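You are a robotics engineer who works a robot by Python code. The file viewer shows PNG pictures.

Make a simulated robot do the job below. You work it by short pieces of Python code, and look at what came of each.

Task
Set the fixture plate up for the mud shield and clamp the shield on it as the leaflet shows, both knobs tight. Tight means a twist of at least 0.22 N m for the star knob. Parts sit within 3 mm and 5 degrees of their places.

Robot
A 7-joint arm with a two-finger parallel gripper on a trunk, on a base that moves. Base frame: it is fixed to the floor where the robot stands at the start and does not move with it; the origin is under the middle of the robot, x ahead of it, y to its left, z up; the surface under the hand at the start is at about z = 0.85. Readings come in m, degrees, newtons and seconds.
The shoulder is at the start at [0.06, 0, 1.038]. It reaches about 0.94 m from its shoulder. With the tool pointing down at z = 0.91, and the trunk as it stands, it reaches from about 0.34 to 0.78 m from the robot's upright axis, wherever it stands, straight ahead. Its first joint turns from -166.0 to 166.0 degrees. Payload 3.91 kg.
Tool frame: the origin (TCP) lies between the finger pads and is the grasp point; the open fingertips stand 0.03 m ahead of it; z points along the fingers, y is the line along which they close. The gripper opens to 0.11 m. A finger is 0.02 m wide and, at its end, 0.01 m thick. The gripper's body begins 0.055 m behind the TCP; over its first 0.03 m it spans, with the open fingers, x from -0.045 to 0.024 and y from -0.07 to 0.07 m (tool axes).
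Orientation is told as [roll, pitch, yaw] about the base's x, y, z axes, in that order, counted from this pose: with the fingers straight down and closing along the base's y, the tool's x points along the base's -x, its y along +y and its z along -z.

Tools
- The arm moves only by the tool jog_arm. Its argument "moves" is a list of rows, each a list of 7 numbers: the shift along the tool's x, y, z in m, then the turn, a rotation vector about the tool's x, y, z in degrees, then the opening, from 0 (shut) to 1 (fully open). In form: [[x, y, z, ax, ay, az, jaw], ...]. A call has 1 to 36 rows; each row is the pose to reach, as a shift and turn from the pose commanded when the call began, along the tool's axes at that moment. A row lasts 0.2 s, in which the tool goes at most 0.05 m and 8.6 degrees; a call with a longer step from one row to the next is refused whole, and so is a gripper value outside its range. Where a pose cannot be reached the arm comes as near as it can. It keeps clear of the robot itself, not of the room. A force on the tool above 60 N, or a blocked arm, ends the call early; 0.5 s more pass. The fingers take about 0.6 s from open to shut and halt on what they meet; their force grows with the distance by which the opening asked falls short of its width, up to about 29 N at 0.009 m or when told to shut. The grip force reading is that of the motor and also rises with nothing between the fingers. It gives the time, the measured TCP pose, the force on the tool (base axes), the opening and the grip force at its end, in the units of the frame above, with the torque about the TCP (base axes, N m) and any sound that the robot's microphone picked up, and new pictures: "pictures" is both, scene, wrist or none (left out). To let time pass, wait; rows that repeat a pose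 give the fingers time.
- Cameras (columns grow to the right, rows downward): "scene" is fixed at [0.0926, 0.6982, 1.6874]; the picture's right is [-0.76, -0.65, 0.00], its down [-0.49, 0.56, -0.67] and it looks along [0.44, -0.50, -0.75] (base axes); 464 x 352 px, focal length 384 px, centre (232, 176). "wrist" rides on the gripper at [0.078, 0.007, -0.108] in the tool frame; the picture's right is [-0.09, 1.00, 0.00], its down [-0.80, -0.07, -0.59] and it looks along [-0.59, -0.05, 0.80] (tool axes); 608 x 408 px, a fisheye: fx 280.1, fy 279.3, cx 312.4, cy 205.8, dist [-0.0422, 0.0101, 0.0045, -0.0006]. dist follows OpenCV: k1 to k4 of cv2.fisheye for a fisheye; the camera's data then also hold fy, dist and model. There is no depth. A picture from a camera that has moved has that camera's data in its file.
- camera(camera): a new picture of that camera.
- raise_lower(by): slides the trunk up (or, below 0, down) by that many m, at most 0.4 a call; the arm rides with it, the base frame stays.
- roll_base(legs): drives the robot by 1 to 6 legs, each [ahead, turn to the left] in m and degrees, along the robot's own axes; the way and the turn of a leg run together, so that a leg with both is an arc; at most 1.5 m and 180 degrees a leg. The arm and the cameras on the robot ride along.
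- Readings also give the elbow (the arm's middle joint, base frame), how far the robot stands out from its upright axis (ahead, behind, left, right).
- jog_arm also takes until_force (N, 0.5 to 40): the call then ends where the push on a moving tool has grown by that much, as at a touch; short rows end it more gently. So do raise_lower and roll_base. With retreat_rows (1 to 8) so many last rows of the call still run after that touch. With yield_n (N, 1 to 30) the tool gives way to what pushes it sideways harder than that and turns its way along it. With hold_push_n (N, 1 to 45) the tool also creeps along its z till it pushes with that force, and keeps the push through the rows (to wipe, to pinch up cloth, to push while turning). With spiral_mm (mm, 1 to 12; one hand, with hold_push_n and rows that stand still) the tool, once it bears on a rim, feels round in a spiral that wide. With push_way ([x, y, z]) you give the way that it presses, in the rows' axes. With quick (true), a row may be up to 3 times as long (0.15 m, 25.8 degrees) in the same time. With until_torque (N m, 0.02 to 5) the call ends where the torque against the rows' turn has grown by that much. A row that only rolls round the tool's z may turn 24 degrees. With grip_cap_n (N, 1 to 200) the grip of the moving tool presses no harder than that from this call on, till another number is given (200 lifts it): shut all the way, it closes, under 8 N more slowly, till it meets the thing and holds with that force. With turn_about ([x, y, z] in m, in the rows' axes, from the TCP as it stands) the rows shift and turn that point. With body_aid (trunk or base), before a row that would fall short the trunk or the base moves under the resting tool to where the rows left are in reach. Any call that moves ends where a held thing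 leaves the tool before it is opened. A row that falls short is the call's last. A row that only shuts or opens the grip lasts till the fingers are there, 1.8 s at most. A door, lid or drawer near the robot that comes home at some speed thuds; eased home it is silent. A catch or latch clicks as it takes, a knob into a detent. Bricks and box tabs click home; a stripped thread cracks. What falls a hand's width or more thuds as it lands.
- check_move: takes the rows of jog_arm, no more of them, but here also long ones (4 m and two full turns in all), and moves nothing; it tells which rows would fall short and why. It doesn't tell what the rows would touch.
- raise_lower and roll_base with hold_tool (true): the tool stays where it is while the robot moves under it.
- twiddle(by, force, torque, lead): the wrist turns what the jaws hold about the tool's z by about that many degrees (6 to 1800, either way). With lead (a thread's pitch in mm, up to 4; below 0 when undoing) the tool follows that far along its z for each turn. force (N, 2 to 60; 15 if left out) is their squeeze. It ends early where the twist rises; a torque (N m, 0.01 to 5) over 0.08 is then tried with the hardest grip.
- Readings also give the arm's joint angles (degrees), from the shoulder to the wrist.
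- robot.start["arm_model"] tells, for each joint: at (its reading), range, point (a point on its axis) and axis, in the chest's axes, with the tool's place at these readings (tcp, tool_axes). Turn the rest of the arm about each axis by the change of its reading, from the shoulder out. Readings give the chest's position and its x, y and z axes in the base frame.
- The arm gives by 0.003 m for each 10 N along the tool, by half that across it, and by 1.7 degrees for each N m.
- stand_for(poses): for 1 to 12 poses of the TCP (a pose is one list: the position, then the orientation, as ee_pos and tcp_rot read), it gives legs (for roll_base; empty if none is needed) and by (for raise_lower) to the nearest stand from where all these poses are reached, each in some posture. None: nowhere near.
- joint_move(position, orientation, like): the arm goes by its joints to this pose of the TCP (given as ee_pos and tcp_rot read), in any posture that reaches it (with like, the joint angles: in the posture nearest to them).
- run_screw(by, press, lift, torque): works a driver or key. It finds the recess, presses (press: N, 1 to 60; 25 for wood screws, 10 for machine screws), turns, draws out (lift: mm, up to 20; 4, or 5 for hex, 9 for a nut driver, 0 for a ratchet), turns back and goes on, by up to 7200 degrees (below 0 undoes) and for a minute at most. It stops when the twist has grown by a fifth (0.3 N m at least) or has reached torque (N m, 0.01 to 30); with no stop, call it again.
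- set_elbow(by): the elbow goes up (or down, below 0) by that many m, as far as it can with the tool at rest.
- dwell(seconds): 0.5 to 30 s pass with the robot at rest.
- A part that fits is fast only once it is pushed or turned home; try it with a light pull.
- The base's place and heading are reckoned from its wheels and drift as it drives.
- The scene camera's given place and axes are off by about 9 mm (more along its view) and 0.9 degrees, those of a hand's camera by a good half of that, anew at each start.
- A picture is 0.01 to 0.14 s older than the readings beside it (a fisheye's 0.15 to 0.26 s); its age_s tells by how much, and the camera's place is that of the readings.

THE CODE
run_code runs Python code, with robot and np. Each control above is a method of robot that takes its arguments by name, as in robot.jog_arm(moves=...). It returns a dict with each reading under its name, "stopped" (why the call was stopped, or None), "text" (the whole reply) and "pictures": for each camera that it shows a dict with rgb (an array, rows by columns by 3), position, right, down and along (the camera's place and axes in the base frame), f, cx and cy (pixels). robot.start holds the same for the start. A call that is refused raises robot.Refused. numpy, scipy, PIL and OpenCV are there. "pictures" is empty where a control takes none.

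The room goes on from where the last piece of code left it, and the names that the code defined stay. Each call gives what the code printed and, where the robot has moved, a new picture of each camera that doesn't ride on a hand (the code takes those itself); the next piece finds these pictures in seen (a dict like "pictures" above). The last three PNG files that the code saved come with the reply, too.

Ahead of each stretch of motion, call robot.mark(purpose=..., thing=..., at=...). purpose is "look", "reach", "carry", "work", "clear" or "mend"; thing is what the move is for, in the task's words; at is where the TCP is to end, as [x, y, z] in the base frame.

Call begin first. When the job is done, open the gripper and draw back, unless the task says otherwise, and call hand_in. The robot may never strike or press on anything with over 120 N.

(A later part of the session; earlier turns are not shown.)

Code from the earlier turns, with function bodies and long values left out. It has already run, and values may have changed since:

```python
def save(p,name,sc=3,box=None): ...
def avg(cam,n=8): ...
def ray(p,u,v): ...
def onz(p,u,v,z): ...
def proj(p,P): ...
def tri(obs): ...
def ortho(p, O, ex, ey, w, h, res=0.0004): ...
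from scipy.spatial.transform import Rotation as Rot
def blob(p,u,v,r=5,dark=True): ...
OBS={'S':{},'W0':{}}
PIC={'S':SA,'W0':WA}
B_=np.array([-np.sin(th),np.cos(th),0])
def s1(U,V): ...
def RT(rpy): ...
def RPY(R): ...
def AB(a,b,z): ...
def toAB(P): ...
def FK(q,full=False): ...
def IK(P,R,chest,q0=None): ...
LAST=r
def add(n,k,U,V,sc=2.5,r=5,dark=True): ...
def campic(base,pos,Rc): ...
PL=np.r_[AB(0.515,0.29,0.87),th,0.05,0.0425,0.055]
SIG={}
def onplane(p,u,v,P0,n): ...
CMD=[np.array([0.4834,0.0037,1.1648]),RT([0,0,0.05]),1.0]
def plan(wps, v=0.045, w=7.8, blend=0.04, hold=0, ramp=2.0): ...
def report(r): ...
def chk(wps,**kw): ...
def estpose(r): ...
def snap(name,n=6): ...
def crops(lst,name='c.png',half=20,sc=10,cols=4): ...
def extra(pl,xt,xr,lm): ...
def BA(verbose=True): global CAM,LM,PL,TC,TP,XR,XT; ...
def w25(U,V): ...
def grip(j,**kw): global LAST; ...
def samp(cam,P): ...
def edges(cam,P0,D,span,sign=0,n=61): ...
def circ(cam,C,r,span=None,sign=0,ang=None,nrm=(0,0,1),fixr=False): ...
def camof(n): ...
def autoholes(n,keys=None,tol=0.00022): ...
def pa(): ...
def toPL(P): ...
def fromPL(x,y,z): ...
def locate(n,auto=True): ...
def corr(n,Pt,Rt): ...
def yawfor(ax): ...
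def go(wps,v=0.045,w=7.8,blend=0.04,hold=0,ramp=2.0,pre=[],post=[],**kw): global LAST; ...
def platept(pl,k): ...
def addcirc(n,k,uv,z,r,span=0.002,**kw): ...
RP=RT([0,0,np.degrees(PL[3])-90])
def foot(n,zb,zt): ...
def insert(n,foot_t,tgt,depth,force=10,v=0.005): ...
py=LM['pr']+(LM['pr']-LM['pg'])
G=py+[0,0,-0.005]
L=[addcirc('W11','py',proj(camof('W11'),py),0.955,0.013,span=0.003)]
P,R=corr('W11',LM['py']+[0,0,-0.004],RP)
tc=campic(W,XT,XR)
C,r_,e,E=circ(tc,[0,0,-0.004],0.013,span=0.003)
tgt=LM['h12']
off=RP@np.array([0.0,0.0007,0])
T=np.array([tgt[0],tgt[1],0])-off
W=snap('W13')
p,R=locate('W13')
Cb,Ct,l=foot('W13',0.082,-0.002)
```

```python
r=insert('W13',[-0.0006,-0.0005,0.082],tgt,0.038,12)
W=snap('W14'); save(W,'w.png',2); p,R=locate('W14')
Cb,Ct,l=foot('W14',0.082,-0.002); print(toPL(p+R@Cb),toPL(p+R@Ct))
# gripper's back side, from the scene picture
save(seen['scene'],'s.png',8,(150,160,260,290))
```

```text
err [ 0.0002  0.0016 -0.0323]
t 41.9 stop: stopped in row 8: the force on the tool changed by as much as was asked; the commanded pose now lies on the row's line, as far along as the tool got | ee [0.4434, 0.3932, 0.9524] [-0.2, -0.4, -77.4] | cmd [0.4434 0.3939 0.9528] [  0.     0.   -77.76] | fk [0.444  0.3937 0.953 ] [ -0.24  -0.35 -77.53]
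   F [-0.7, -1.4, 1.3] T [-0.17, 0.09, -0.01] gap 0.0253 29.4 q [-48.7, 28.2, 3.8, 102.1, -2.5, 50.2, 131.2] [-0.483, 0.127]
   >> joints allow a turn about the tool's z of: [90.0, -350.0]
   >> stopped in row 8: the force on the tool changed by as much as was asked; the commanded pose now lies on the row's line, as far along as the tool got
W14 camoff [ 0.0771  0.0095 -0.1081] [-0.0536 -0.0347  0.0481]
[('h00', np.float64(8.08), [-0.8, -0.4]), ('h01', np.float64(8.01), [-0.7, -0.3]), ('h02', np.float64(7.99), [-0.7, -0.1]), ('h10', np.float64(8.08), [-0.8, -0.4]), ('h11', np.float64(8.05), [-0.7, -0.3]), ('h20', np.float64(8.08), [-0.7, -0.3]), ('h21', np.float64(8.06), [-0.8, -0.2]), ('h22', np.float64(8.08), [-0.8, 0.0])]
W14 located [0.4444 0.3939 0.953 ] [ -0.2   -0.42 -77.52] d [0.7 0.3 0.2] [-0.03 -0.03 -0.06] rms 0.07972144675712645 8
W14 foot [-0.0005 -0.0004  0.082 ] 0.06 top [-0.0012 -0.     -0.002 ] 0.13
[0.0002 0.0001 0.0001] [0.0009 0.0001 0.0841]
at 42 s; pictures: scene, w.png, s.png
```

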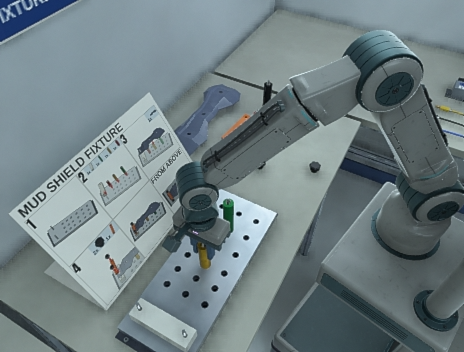

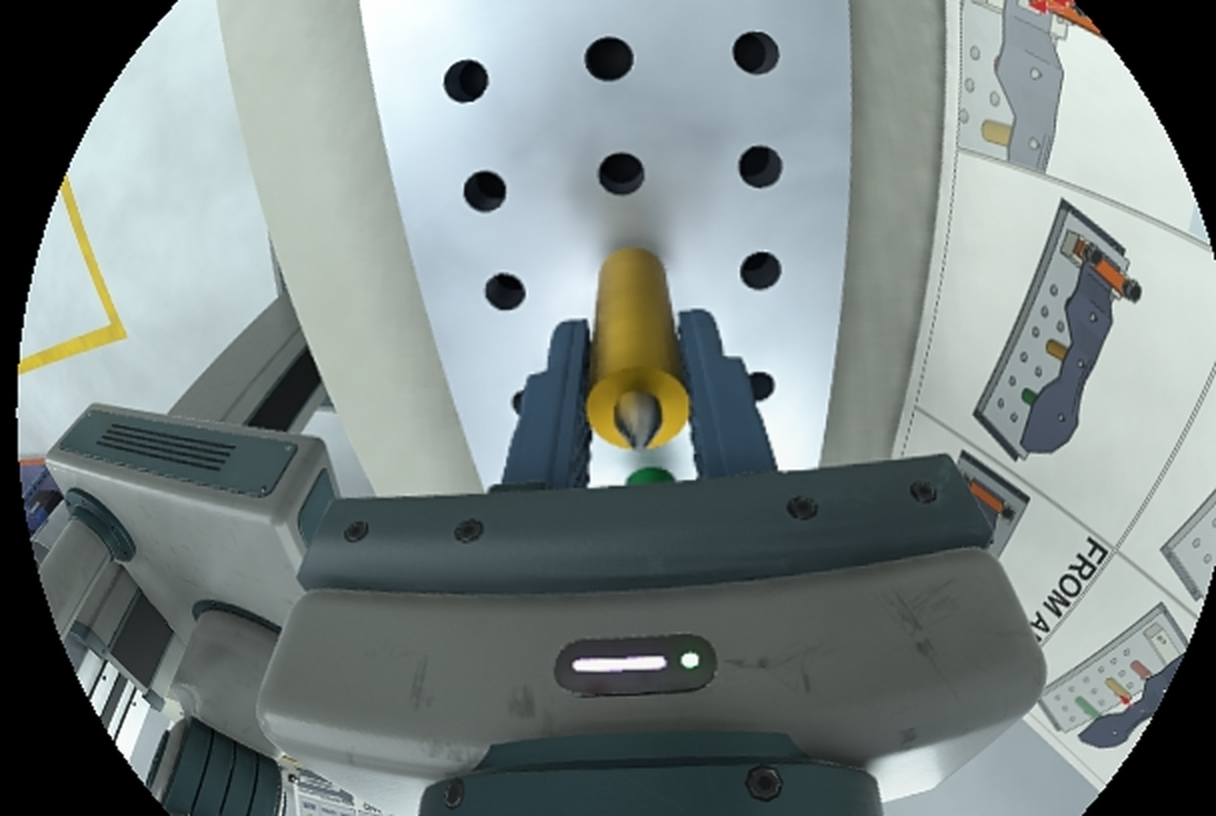

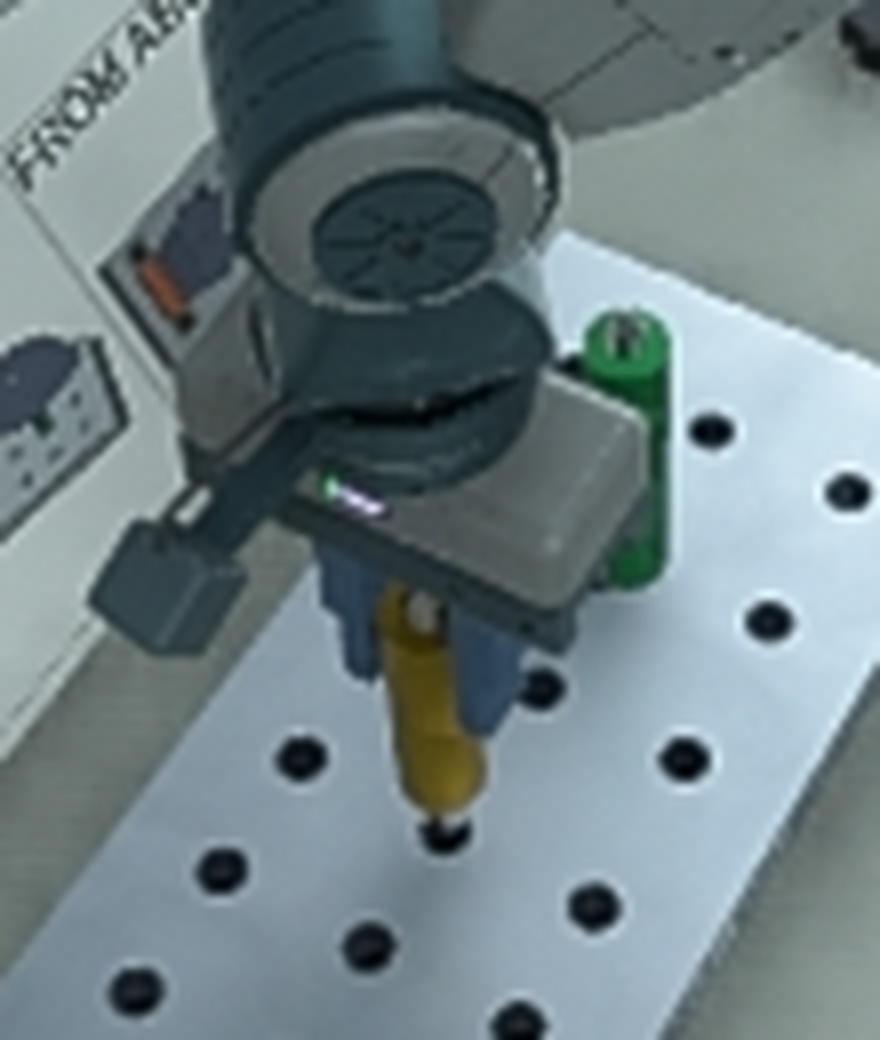

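```python
robot.mark(purpose='clear',thing='yellow post',at=list(CMD[0]+[0,0,0.09]))
grip(0.42)
G=np.array([0.6556,-0.0634,0.930])
robot.mark(purpose='reach',thing='red post',at=list(G))
go([(CMD[0]*[1,1,0]+[0,0,1.065],None,None),([G[0],G[1],1.06],RP,None),([G[0],G[1],0.985],None,None)],blend=0.035,hold=1)
W=snap('W15'); save(W,'w.png',2.5)
L=[addcirc('W15','pr',proj(camof('W15'),LM['pr']),LM['pr'][2],0.013,span=0.003)]; print(LM['pr'])
c=camof('W15'); print(circ(c,[*LM['pr'][:2],0.8668],0.013,span=0.002,ang=np.arange(20,185,5),fixr=True)[:3])
c=camof('W11'); print('black',circ(c,onz(c,*w25(755,163),0.993),0.013,span=0.002)[:3])
```

```text
t 42.5 stop: None | ee [0.4436, 0.3932, 0.9527] [0.2, -0.1, -77.5] | cmd [0.4434 0.3939 0.9528] [  0.     0.   -77.76] | fk [0.4439 0.3934 0.9527] [  0.14  -0.19 -77.54]
   F [-0.9, -0.4, -0.7] T [-0.03, 0.0, -0.01] gap 0.0464 0.1 q [-48.8, 28.0, 3.7, 102.5, -2.6, 49.6, 131.3] [-0.483, 0.127]
   >> mean force: [0.15, -0.92, 0.15]
   >> joints allow a turn about the tool's z of: [90.0, -350.0]
t 46.3 stop: None | ee [0.6551, -0.0629, 0.9841] [0.2, -0.1, -78.0] | cmd [ 0.6556 -0.0634  0.985 ] [  0.     0.   -77.76] | fk [ 0.6549 -0.0626  0.9846] [  0.12   0.09 -77.94]
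   F [0.1, 0.6, -0.1] T [-0.04, 0.02, -0.05] gap 0.0464 0.1 q [-2.2, 29.1, -12.3, 95.3, 7.3, 56.3, 65.3] [-0.483, 0.127]
   >> joints allow a turn about the tool's z of: [150.0, -290.0]
W15 camoff [ 0.077   0.0097 -0.1084] [ 0.0268  0.0648 -0.039 ]
W15 pr [ 0.655  -0.0614  0.9248] 12.67 0.097
[ 0.6564 -0.0636  0.9248]
(array([ 0.6552, -0.0619,  0.8668]), 0.013, np.float64(0.00013705215006667125))
black (array([ 0.6688, -0.1278,  0.993 ]), np.float64(0.01311253710542793), np.float64(3.818154797228905e-05))
at 46 s; pictures: scene, w.png
```

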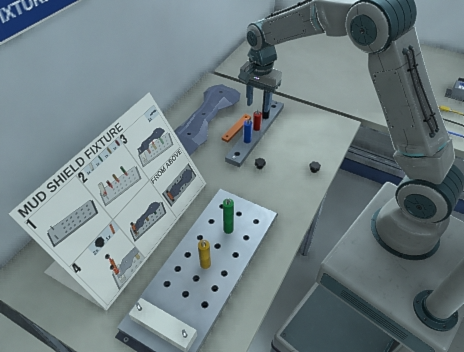

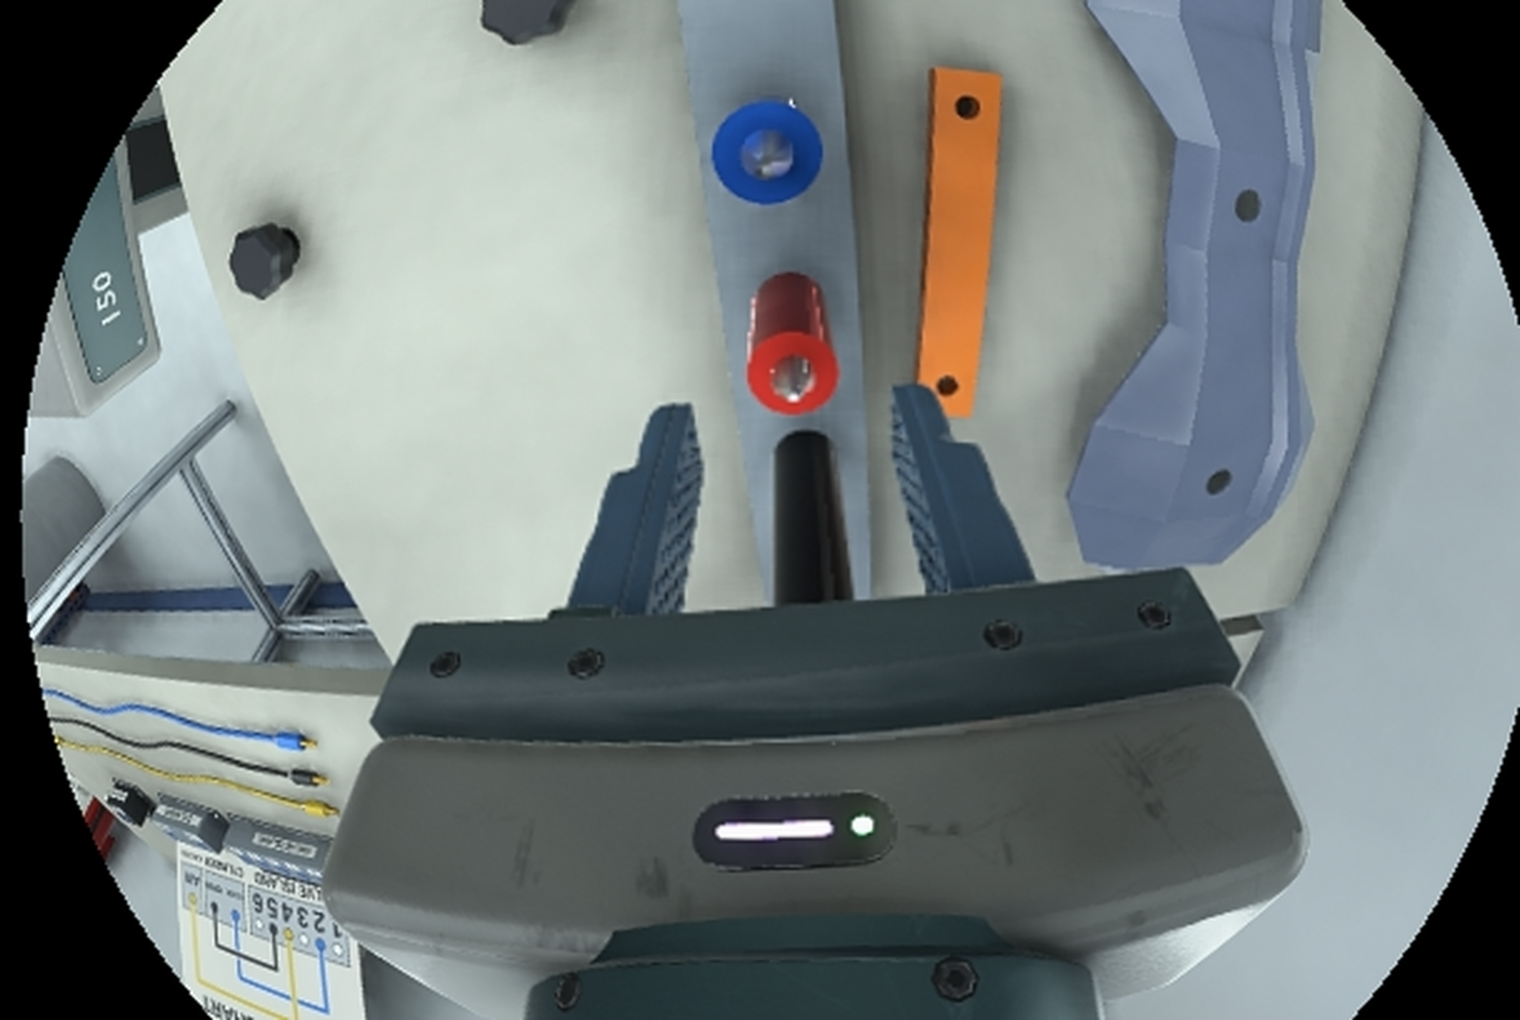

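```python
for k,U,V,r_ in [('or1',967,106,7),('or2',947,385,5),('sh2',1247,205,9),('sh3',1218,481,7)]: add('W15',k,U,V,r=r_)
addcirc('W15','pb',w25(767,151),LM['pb'][2],0.013)
go([(CMD[0]+[0,0.0007,-0.056],None,0.4)],v=0.025)
W=snap('W16'); save(W,'w0.png',2)
tc=campic(W,XT,XR); C,r_,e,E=circ(tc,[0,0,0.005],0.013,span=0.003); print(C,r_,e)
if np.linalg.norm(C[:2])<0.003:
    grip(0.0); W=snap('W16g'); save(W,'w.png',2)
    Cb,Ct,l=foot('W16g',0.062,0.005)
```

```text
W15 pb [0.6416 0.0008 0.9388] 12.46 0.041
t 47.6 stop: None | ee [0.6546, -0.0632, 0.9278] [0.2, -0.1, -78.0] | cmd [ 0.6556 -0.0627  0.929 ] [  0.     0.   -77.76] | fk [ 0.6545 -0.0616  0.9279] [  0.1    0.08 -77.98]
   F [0.1, 0.0, -0.7] T [-0.01, -0.01, 0.0] gap 0.0436 0.1 q [-1.8, 33.5, -11.6, 98.4, 8.6, 48.9, 64.4] [-0.483, 0.127]
   >> joints allow a turn about the tool's z of: [150.0, -290.0]
W16 camoff [ 0.0773  0.0099 -0.107 ] [-0.0329  0.0415  0.0856]
[-0.0028  0.0004  0.005 ] 0.013223870720847594 0.00011930311671069175
t 48.1 stop: None | ee [0.6547, -0.0631, 0.9278] [0.3, -0.1, -78.0] | cmd [ 0.6556 -0.0627  0.929 ] [  0.     0.   -77.76] | fk [ 0.6548 -0.0617  0.9279] [  0.19   0.03 -77.98]
   F [0.1, -0.1, -0.1] T [0.03, 0.0, 0.03] gap 0.0254 29.2 q [-1.8, 33.5, -11.6, 98.4, 8.6, 48.8, 64.4] [-0.483, 0.127]
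   >> mean force: [0.04, 0.22, 0.28]
   >> joints allow a turn about the tool's z of: [150.0, -290.0]
W16g camoff [ 0.0774  0.0098 -0.1069] [0.0357 0.0469 0.083 ]
W16g foot [-0.0019 -0.0003  0.062 ] 0.22 top [-0.0001 -0.0004  0.005 ] 0.57
at 48 s; pictures: scene, w0.png, w.png
```

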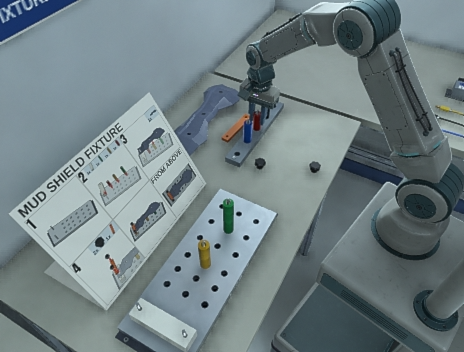

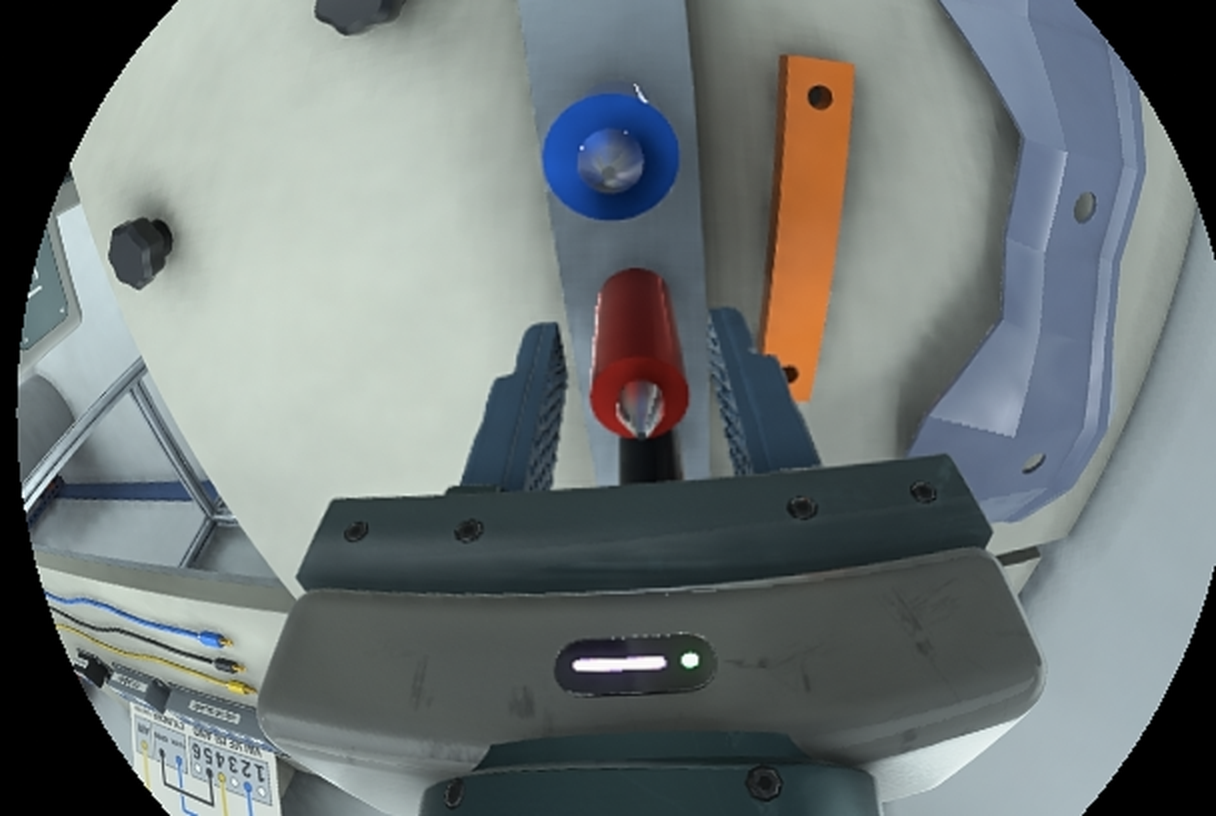

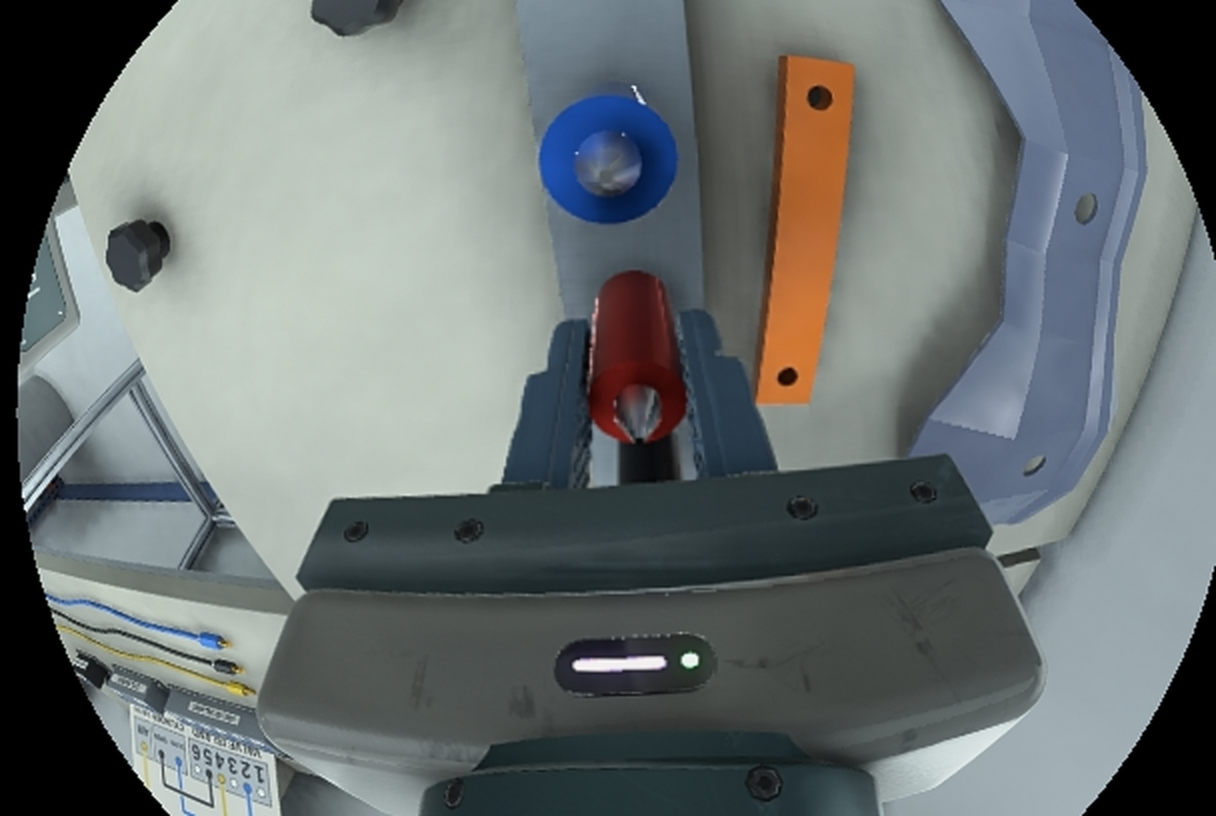

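```python
tgt=LM['h10']; robot.mark(purpose='carry',thing='red post',at=[tgt[0],tgt[1],0.932])
off=RP@np.array([-0.0017,0.0005,0]); T=np.array([tgt[0],tgt[1],0])-off
go([(CMD[0]*[1,1,0]+[0,0,1.10],None,None),(T+[0,0,1.115],RP,None),(T+[0,0,0.963],None,None)],blend=0.035,ramp=3,v=0.045,hold=1)
W=snap('W17'); save(W,'w.png',2.5); p,R=locate('W17')
Cb,Ct,l=foot('W17',0.061,0.003); crops(l,half=32,sc=6); print(toPL(p+R@Cb)-toPL(tgt))
```

```text
t 53.1 stop: None | ee [0.4237, 0.4789, 0.9625] [0.3, -0.1, -78.0] | cmd [0.4249 0.4773 0.963 ] [  0.     0.   -77.76] | fk [0.4247 0.4791 0.9629] [  0.23  -0.   -77.93]
   F [-0.9, 0.6, -1.1] T [0.01, 0.0, -0.01] gap 0.0254 29.5 q [-55.3, 34.9, 4.8, 88.5, -3.5, 56.6, 139.1] [-0.483, 0.127]
   >> joints allow a turn about the tool's z of: [80.0, -350.0]
W17 camoff [ 0.0776  0.0091 -0.1074] [ 0.1247 -0.0343  0.0915]
[('h00', np.float64(7.72), [0.0, 3.3]), ('h20', np.float64(7.78), [-3.1, 2.7]), ('h21', np.float64(7.72), [-3.4, 4.0])]
W17 located [0.4254 0.4788 0.9695] [  0.29  -0.07 -77.98] d [ 1.1 -0.3  6.8] [-0.01 -0.03 -0.02] rms 0.032319317562269335 3
W17 foot [-0.0016 -0.0002  0.061 ] 0.07 top [0.0029 0.0022 0.003 ] 0.49
[0.0004 0.0013 0.0376]
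at 53 s; pictures: scene, w.png, c.png
```

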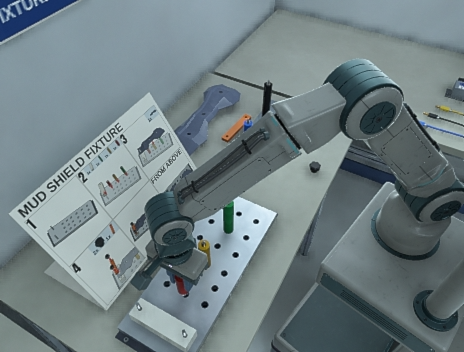

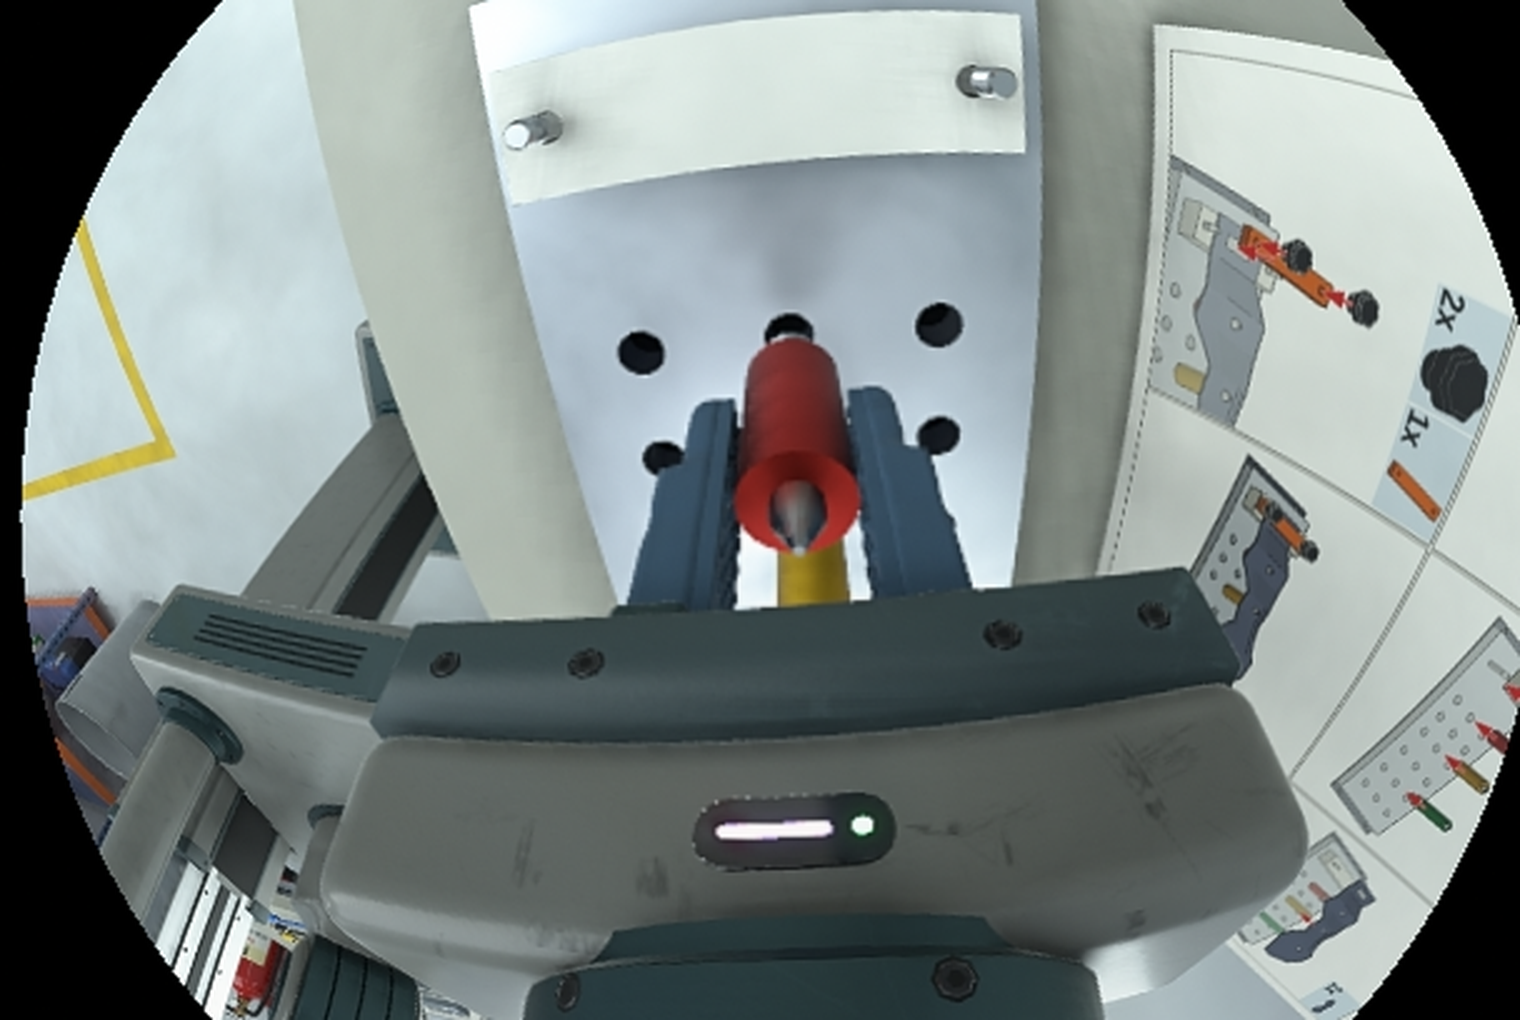

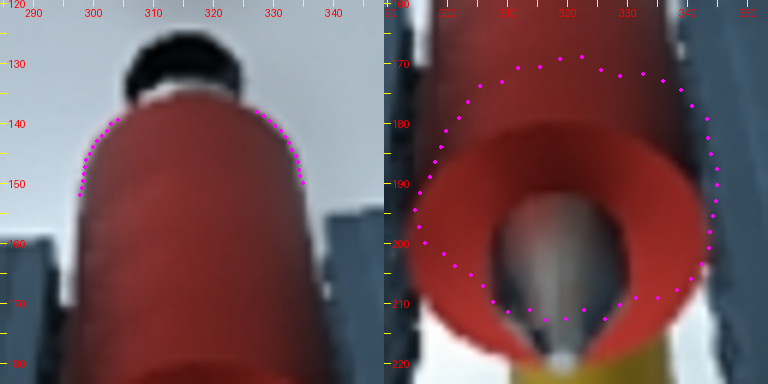

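```python
print(PIC['W17']['age_s'])
OBS['W17']={}
W=snap('W17b'); print(W['age_s']); p,R=locate('W17b')
Cb,Ct,l=foot('W17b',0.061,0.003); print(toPL(p+R@Cb)-toPL(tgt))
```

```text
0.249
W17b camoff [ 0.0776  0.0091 -0.1074] [ 0.1247 -0.0343  0.0915]
0.249
[('h00', np.float64(7.71), [0.0, 3.3]), ('h20', np.float64(7.78), [-3.1, 2.7]), ('h21', np.float64(7.72), [-3.4, 4.0])]
W17b located [0.4254 0.4788 0.9695] [  0.29  -0.07 -77.98] d [ 1.1 -0.3  6.8] [-0.01 -0.03 -0.02] rms 0.03197860347729844 3
W17b foot [-0.0016 -0.0002  0.061 ] 0.06 top [0.002 0.001 0.003] 0.49
[0.0004 0.0013 0.0376]
at 53 s; pictures: none, as the robot has not moved
```

```python
OBS['W17b']={}
def settle(s=0.5):
    global LAST
    LAST=robot.dwell(seconds=s)
settle()
W=snap('W17'); p,R=locate('W17')
Cb,Ct,l=foot('W17',0.061,0.003); print(toPL(p+R@Cb)-toPL(tgt))
c=CAM['W17']
for k,U,V in [('t0',517,136),('t1',1002,83)]:
    C,r_,e,E=circ(c,onz(c,*w25(U,V),0.9248),0.0037,span=0.001); print(k,toPL(C),r_,e); OBS['W17'][k]=proj(c,C)
r=insert('W17',Cb,tgt,0.038,12)
W=snap('W18'); save(W,'w.png',2); p,R=locate('W18')
Cb,Ct,l=foot('W18',0.061,0.003); print(toPL(p+R@Cb))
```

```text
W17 camoff [ 0.0777  0.009  -0.1076] [ 0.1201 -0.0425  0.0813]
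[('h00', np.float64(7.97), [0.0, -0.0]), ('h20', np.float64(8.04), [-0.0, -0.0]), ('h21', np.float64(7.97), [-0.0, 0.0])]
W17 located [0.4255 0.4787 0.9695] [  0.27  -0.05 -77.99] d [ 1.1 -0.2  6.7] [-0.01 -0.03 -0.02] rms 0.03297592250995918 3
W17 foot [-0.0017 -0.0002  0.061 ] 0.07 top [0.0012 0.0012 0.003 ] 0.44
[0.0004 0.0013 0.0376]
t0 [-0.057   0.1674  0.0539] 0.003816691275399731 6.979086506060813e-05
t1 [0.0551 0.1677 0.0539] 0.003824005696069284 7.38588526263211e-05
err [-0.0001 -0.0013 -0.0376]
t 55.9 stop: stopped in row 8: the force on the tool changed by as much as was asked; the commanded pose now lies on the row's line, as far along as the tool got | ee [0.4255, 0.4771, 0.9315] [0.2, -0.2, -78.0] | cmd [0.4248 0.476  0.9322] [  0.     0.   -77.76] | fk [0.4259 0.4766 0.9326] [  0.13  -0.06 -78.06]
   F [-0.5, -0.9, 0.7] T [-0.06, 0.01, -0.03] gap 0.0254 29.7 q [-55.3, 37.0, 4.4, 90.3, -3.5, 52.8, 139.0] [-0.483, 0.127]
   >> joints allow a turn about the tool's z of: [80.0, -350.0]
   >> stopped in row 8: the force on the tool changed by as much as was asked; the commanded pose now lies on the row's line, as far along as the tool got
W18 camoff [ 0.0775  0.0082 -0.1082] [ 0.0101  0.0455 -0.0672]
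[('h00', np.float64(8.01), [0.0, -0.6]), ('h20', np.float64(8.07), [0.2, -0.9]), ('h21', np.float64(7.78), [0.3, -0.7])]
W18 located [0.4257 0.4773 0.932 ] [  0.14  -0.13 -78.  ] d [-0.1  0.6 -0.2] [-0.    0.02  0.03] rms 0.11720730396444648 3
W18 foot [-0.0016 -0.0002  0.061 ] 0.08 top [0.0005 0.0006 0.003 ] 0.41
[0.0002 0.085  0.0001]
at 56 s; pictures: scene, w.png
```

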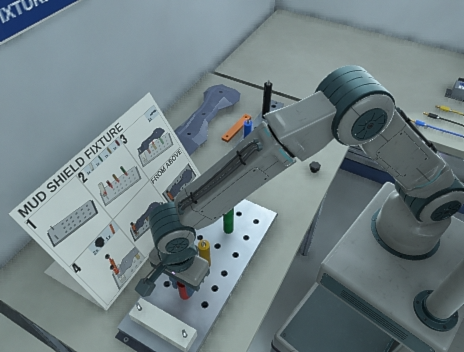

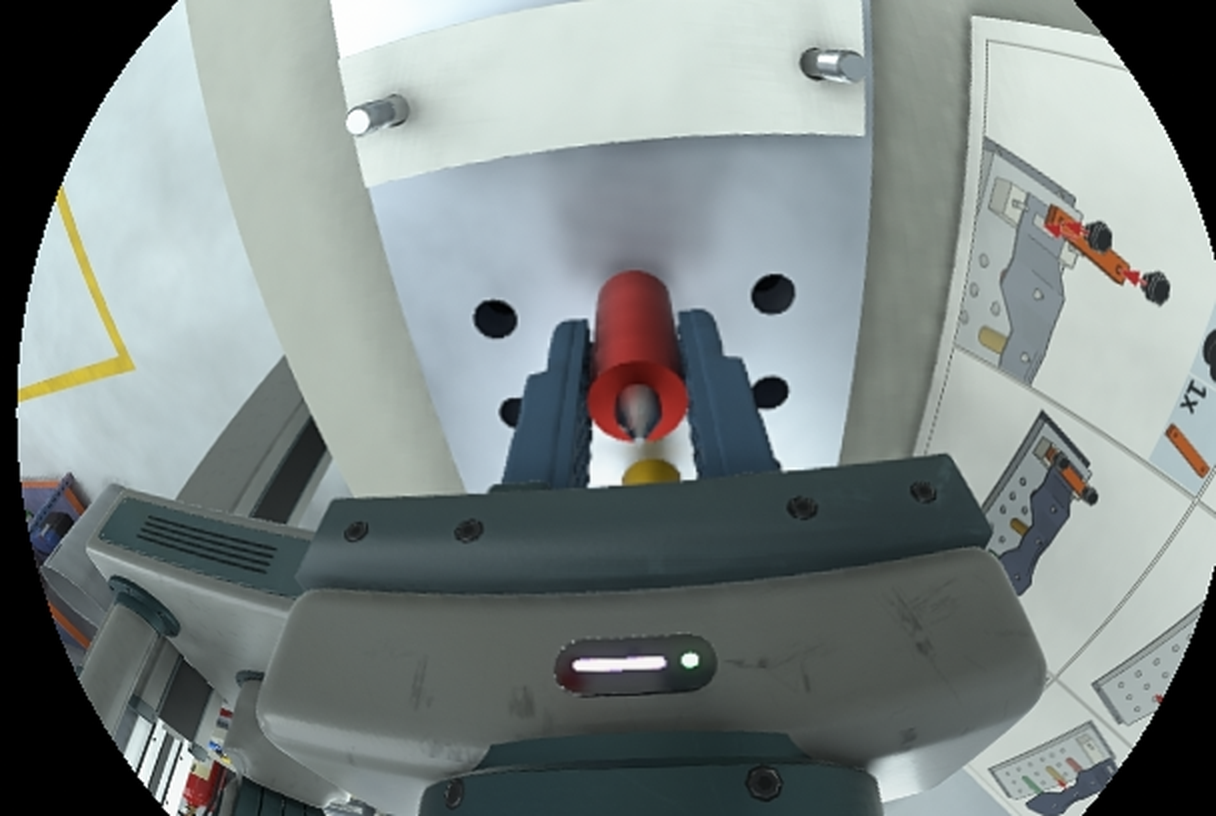

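```python
_snap=snap
def snap(name,n=6):
    CAM.pop(name,None); TP.pop(name,None); OBS[name]={}; return _snap(name,n)
CAM.pop('W17'); OBS['W17']={}; locate('W17')
for n,lst,sc in [('W17',[('t0',509,140),('t1',1012,85)],2.5),('W18',[('t0',359,123),('t1',851,67)],2)]:
    c=CAM[n]
    for k,U,V in lst:
        C,r_,e,E=circ(c,fromPL(-0.056 if k=='t0' else 0.056,0.168,0.054),0.0037,span=0.0012); print(k,toPL(C),r_,e); OBS[n][k]=proj(c,C)
for k,U,V,r_ in [('or1',819,97,9),('or2',787,376,7),('sh2',1086,207,9)]: add('W16g',k,U,V,sc=2,r=r_)
for k,U,V,r_ in [('or1',787,359,6),('sh1',999,252,8),('sh2',978,423,7)]: add('W8g',k,U,V,sc=2,r=r_)
for k,U,V,r_ in [('or2',774,44,9),('sh3',1081,160,10)]: add('W12g',k,U,V,sc=2,r=r_)
OBS['W8']={}; OBS['W8g']['rs']=blob(PIC['W8g'],628/2,214/2,3)
OBS['W5'].pop('or1',None); OBS['W0'].pop('t1',None)
SIG.update(W15=4,W11=3,W7=1.5)
# refit shield holes as circles in a tilted plane
L=[]
for n in ['W2','W7','W8g','W11','W12g','W15','W16g']:
    for k in ['sh1','sh2','sh3']:
        if k in OBS[n]:
            c=camof(n); C,r_,e,E=circ(c,onz(c,*OBS[n][k],LM[k][2]),0.0068,span=0.002,nrm=np.array([0,0,1])-0.12*B_); print(n,k,round(r_*1000,2),round(e*1000,2),proj(c,C)-OBS[n][k]); OBS[n][k]=proj(c,C); L.append((c,*OBS[n][k],proj(c,E)))
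crops(L,half=14,sc=10,cols=5)
BA()
print(np.linalg.norm(LM['sh1']-LM['sh2']),np.linalg.norm(LM['sh3']-LM['sh2']),np.linalg.norm(LM['sh3']-LM['sh1']),toPL(LM['t0']),toPL(LM['t1']))
save(PIC['W15'],'a.png',5,(410,0,550,235)); save(PIC['W7'],'b.png',5,(390,0,530,235))
```

```text
[('h00', np.float64(8.01), [-0.5, -0.8]), ('h20', np.float64(8.01), [-0.4, -0.8])]
W17 located [0.4249 0.4797 0.9626] [  0.25  -0.02 -77.96] d [ 0.5  0.7 -0.3] [ 0.01 -0.01  0.01] rms 0.01673627067816357 2
t0 [-0.0562  0.1681  0.054 ] 0.002915070357305086 5.0474584607829815e-05
t1 [0.0557 0.1683 0.054 ] 0.0038283023763614338 8.56581141356822e-05
t0 [-0.0565  0.1679  0.054 ] 0.003036295040593996 5.897175247309219e-05
t1 [0.0558 0.168  0.054 ] 0.003913416812618073 0.00011594977935208152
W2 sh2 6.32 0.02 [0.0081 0.0617]
W2 sh3 6.42 0.01 [ 0.1337 -0.0449]
W7 sh1 6.22 0.02 [0.0506 0.0335]
W7 sh2 6.37 0.02 [0.0287 0.0762]
W8g sh1 6.17 0.05 [0.1706 0.1119]
W8g sh2 6.39 0.05 [ 0.4363 -0.2535]
W11 sh3 6.45 0.07 [0.1649 0.0549]
W12g sh3 6.52 0.08 [0.1719 0.0583]
W15 sh2 6.3 0.07 [ 0.2748 -0.0157]
W15 sh3 6.11 0.04 [0.131  0.1036]
W16g sh2 6.61 0.08 [ 0.5571 -1.3847]
cost 42.90246193313761 545
plate [0.4436 0.3925 0.8712 0.2145 0.05   0.0425 0.055 ] 12.2891757592078 sd [0.0003 0.0003 0.0006 0.001 ]
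XT [ 0.0829  0.0047 -0.1168] [0.0003 0.0002 0.0005] dR [-0.1393 -0.0144  0.5065] [0.0593 0.0691 0.0633]
scene [ 0.0155 -0.0108 -0.0036] [0.101  0.4676 0.2377]
S rms 0.18 {} 
W0 rms 0.08 {} (array([ 1.1, -1. , -0. ]), array([-0.03, -0.07, -0.02]))
W1 rms 0.11 {} (array([-0.6, -0.1,  1. ]), array([0.04, 0.01, 0.  ]))
W2 rms 0.28 {} (array([-0.6,  1.6,  0.4]), array([  0.  ,   0.24, -72.78]))
W3 rms 0.05 {} (array([0.6, 0.1, 0.5]), array([ -0.01,  -0.23, -74.51]))
W4 rms 0.09 {} (array([-0.6, -0.1,  0.4]), array([-0.27,  0.02, 11.94]))
W5 rms 0.08 {} (array([-0.2, -0.5, -0.3]), array([ 0.21,  0.2 , 11.89]))
W6 rms 0.20 {} (array([ 0.1, -0.4, -0. ]), array([ 0.12,  0.05, 11.95]))
W7 rms 0.13 {} (array([-0.2,  0.7, -0.6]), array([ -0.07,  -0.07, -77.92]))
W8g rms 0.12 {} (array([ 0.5, -0.4,  0.1]), array([ -0.04,  -0.07, -77.82]))
W9 rms 0.07 {} (array([ 0.2, -0.2, -0.1]), array([ -0.06,  -0.08, -77.89]))
W10 rms 0.04 {} (array([ 0.2,  0. , -0.4]), array([  0.05,  -0.06, -77.88]))
W11 rms 0.06 {} (array([ 0. ,  0.1, -1. ]), array([ -0.06,  -0.04, -78.03]))
W12g rms 0.09 {} (array([-0.4, -0.4, -0.4]), array([ -0.04,  -0.17, -77.48]))
W13 rms 0.06 {} (array([ 0.2,  0.1, -0.2]), array([ -0.  ,  -0.18, -77.55]))
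W14 rms 0.07 {} (array([0.4, 0. , 0.1]), array([ -0.2 ,  -0.41, -77.53]))
W15 rms 0.13 {} (array([-0.1, -0.2,  5.3]), array([  0.2 ,   0.08, -78.06]))
W16g rms 0.13 {} (array([ 0.2, -0.1, -0.4]), array([  0.23,  -0.02, -78.03]))
W17 rms 0.22 {} (array([ 0.2,  0.4, -0.2]), array([  0.25,  -0.01, -77.97]))
W18 rms 0.35 {} (array([-0.4,  0.3, -0.2]), array([  0.12,  -0.16, -78.  ]))
wh1 [ 0.5621 -0.0876  0.8776] [ 0.5306 -0.2053  0.8776]
wh2 [ 0.5924 -0.1947  0.8776] [ 0.5373 -0.3165  0.8776]
or1 [0.7079 0.0196 0.8584] [ 0.6958 -0.1317  0.8584]
or2 [ 0.722  -0.0915  0.8584] [ 0.6859 -0.2432  0.8584]
sh1 [0.7935 0.1017 0.8732] [ 0.7969 -0.0696  0.8732]
sh2 [0.8125 0.016  0.8891] [ 0.7973 -0.1574  0.8891]
sh3 [ 0.8356 -0.0934  0.9035] [ 0.7966 -0.2693  0.9035]
kA [ 0.4253 -0.0464  0.8665] [ 0.4056 -0.1359  0.8665]
kB [0.5536 0.047  0.8665] [ 0.5509 -0.072   0.8665]
t0 [0.3528 0.5449 0.9254] [0.4608 0.4572 0.9254]
t1 [0.4626 0.5686 0.9242] [0.5731 0.457  0.9242]
pg [0.6273 0.0642 0.9768] [ 0.6266 -0.0709  0.9768]
py [ 0.6825 -0.1893  0.9531] [ 0.6265 -0.3304  0.9531]
pr [ 0.6554 -0.0631  0.9263] [ 0.6269 -0.2012  0.9263]
pb [0.6415 0.0003 0.9387] [ 0.6268 -0.1363  0.9387]
rs [0.6232 0.0835 0.87  ] [ 0.6266 -0.0512  0.87  ]
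0.08924114196094912 0.11275704208043 0.2019256691236521 [-0.0563  0.1682  0.0542] [0.0561 0.1681 0.0531]
at 56 s; pictures: c.png, a.png, b.png
```

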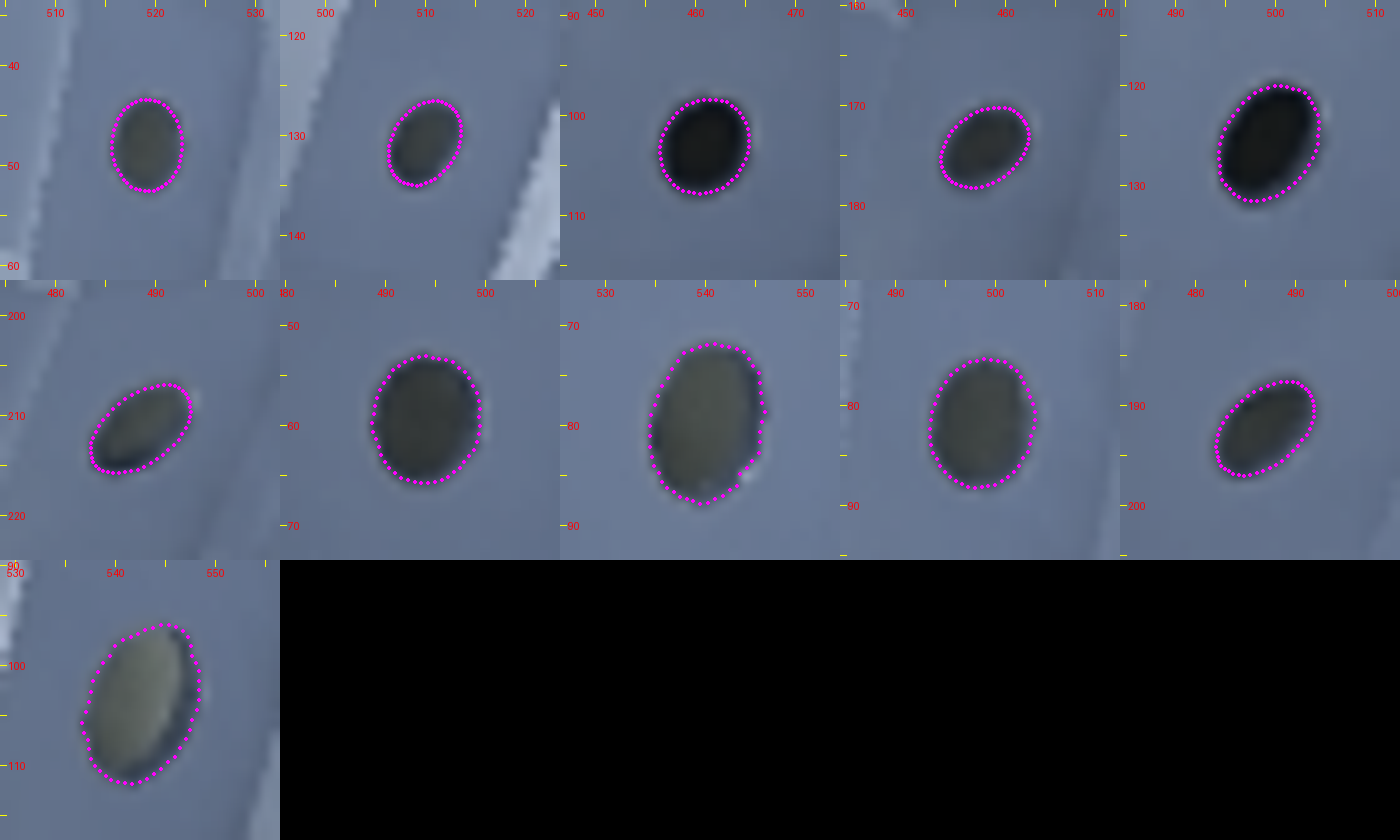

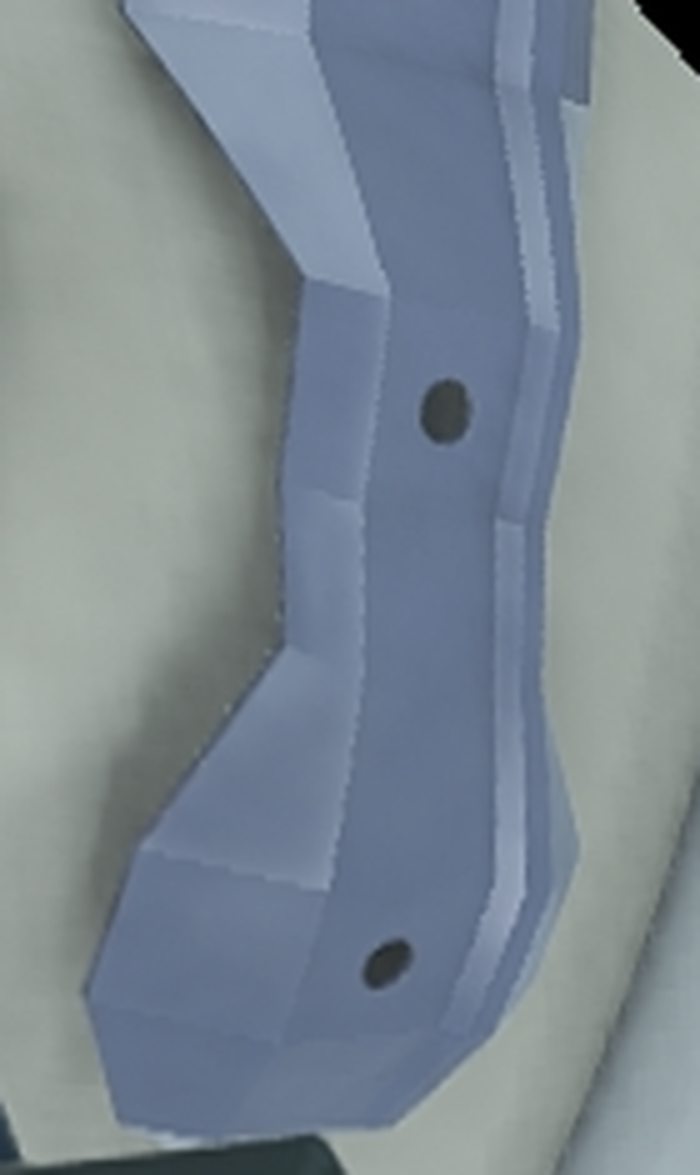

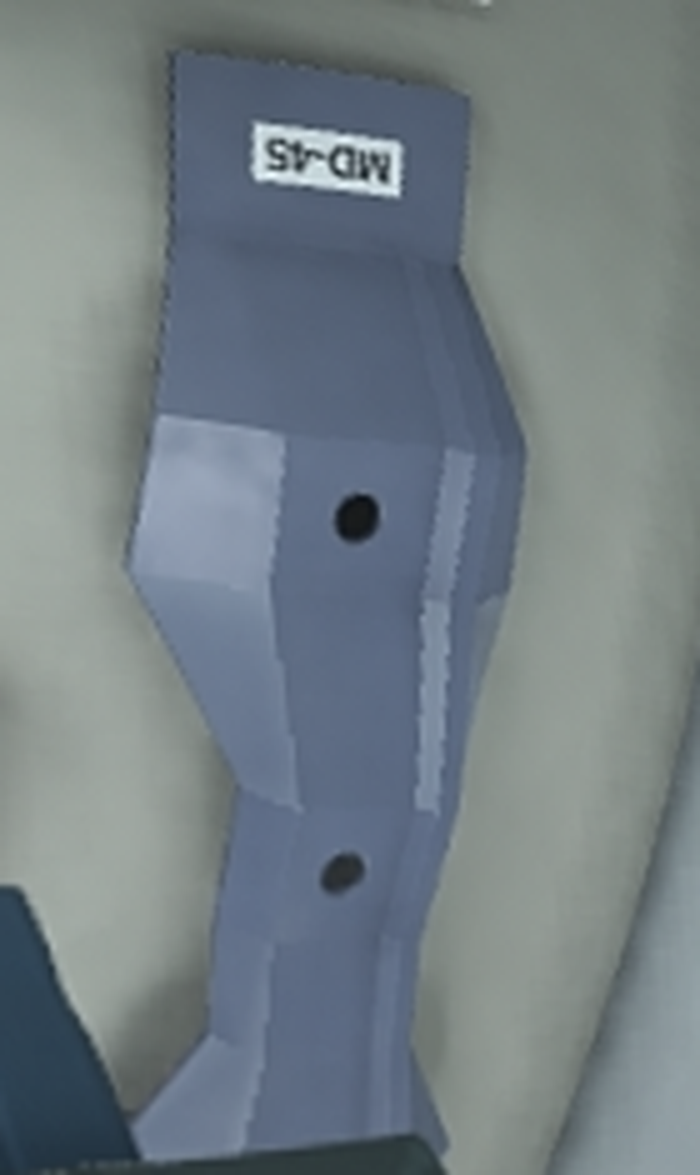

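```python
def a5(U,V): return (410+(U+.5)/5-.5,(V+.5)/5-.5)
def b5(U,V): return (390+(U+.5)/5-.5,(V+.5)/5-.5)
def w2(U,V): return ((U+.5)/2-.5,(V+.5)/2-.5)
for nm,o in [('L0',[('W15',a5(122,8)),('W7',b5(127,570))]),('L1',[('W15',a5(304,274)),('W7',b5(238,787)),('W16g',w2(1025,139))]),('L2',[('W15',a5(280,487)),('W7',b5(214,920)),('W16g',w2(1008,239))]),('L3',[('W15',a5(285,648)),('W7',b5(209,1036)),('W16g',w2(1003,322))]),('L4',[('W15',a5(140,848)),('W7',b5(131,1118))]),('R1',[('W15',a5(581,335)),('W7',b5(462,808))]),('R2',[('W15',a5(548,525)),('W7',b5(424,935))]),('R3',[('W15',a5(543,680)),('W7',b5(412,1040))])]:
    X,e=tri([(CAM[n],*uv) for n,uv in o]); print(nm,toAB(X),toAB(X)-toAB(LM['sh2']),e)
d=LM['sh3']-LM['sh1']; tilt=np.degrees(np.arctan2(0.052,0.195)-np.arctan2(d[2],np.hypot(*d[:2]))); yawS=np.degrees(np.arctan2(d[1],d[0])); print(tilt,yawS)
RP=RT([0,0,np.degrees(PL[3])-90])
RS=RT([0,0,yawS])@Rot.from_rotvec([0,np.radians(tilt),0]).as_matrix()
dt=RS.T@d; print('holes in tool',dt,RPY(RS))
GS=LM['sh2']-RS[:,2]*0.005
H=GS-RS[:,2]*0.085
wp=[(CMD[0]*[1,1,0]+[0,0,1.06],None,None),(AB(0.54,0.0,1.075),None,0.6),(GS-RS[:,2]*0.17,RS,0.76),(H,None,None)]
chk(wp,blend=0.05); print(len(plan(wp,blend=0.05)[0])); chk([(GS,RS,None)])
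```

```text
L0 [ 0.7435 -0.0885  0.8579] [-0.0538  0.0689 -0.0312] [array([-0., -0.]), array([0., 0.])]
L1 [ 0.7681 -0.1362  0.8808] [-0.0292  0.0212 -0.0083] [array([-0.2,  0.3]), array([ 0., -0.]), array([ 0.3, -0.3])]
L2 [ 0.7686 -0.1771  0.8766] [-0.0287 -0.0197 -0.0126] [array([ 0.4, -0.8]), array([-0.,  0.]), array([-0.5,  0.9])]
L3 [ 0.7684 -0.2077  0.8849] [-0.0289 -0.0503 -0.0042] [array([0.2, 0.2]), array([-0.3, -0.3]), array([0.3, 0.3])]
L4 [ 0.7721 -0.2848  0.8274] [-0.0252 -0.1274 -0.0618] [array([1.4, 0.6]), array([-1.1, -0.5])]
R1 [ 0.8287 -0.1379  0.8918] [0.0314 0.0195 0.0026] [array([0.4, 0.2]), array([-0.3, -0.2])]
R2 [ 0.8279 -0.1777  0.8891] [ 0.0306 -0.0203 -0.0001] [array([0.1, 0.1]), array([-0.1, -0.1])]
R3 [ 0.8299 -0.2093  0.8938] [ 0.0326 -0.0519  0.0047] [array([0., 0.]), array([-0., -0.])]
6.302193375132349 -77.8057340365364
holes in tool [-0.1951 -0.     -0.052 ] [  0.       6.3022 -77.8057]
every row is in reach
21
every row is in reach
at 56 s; pictures: scene
```

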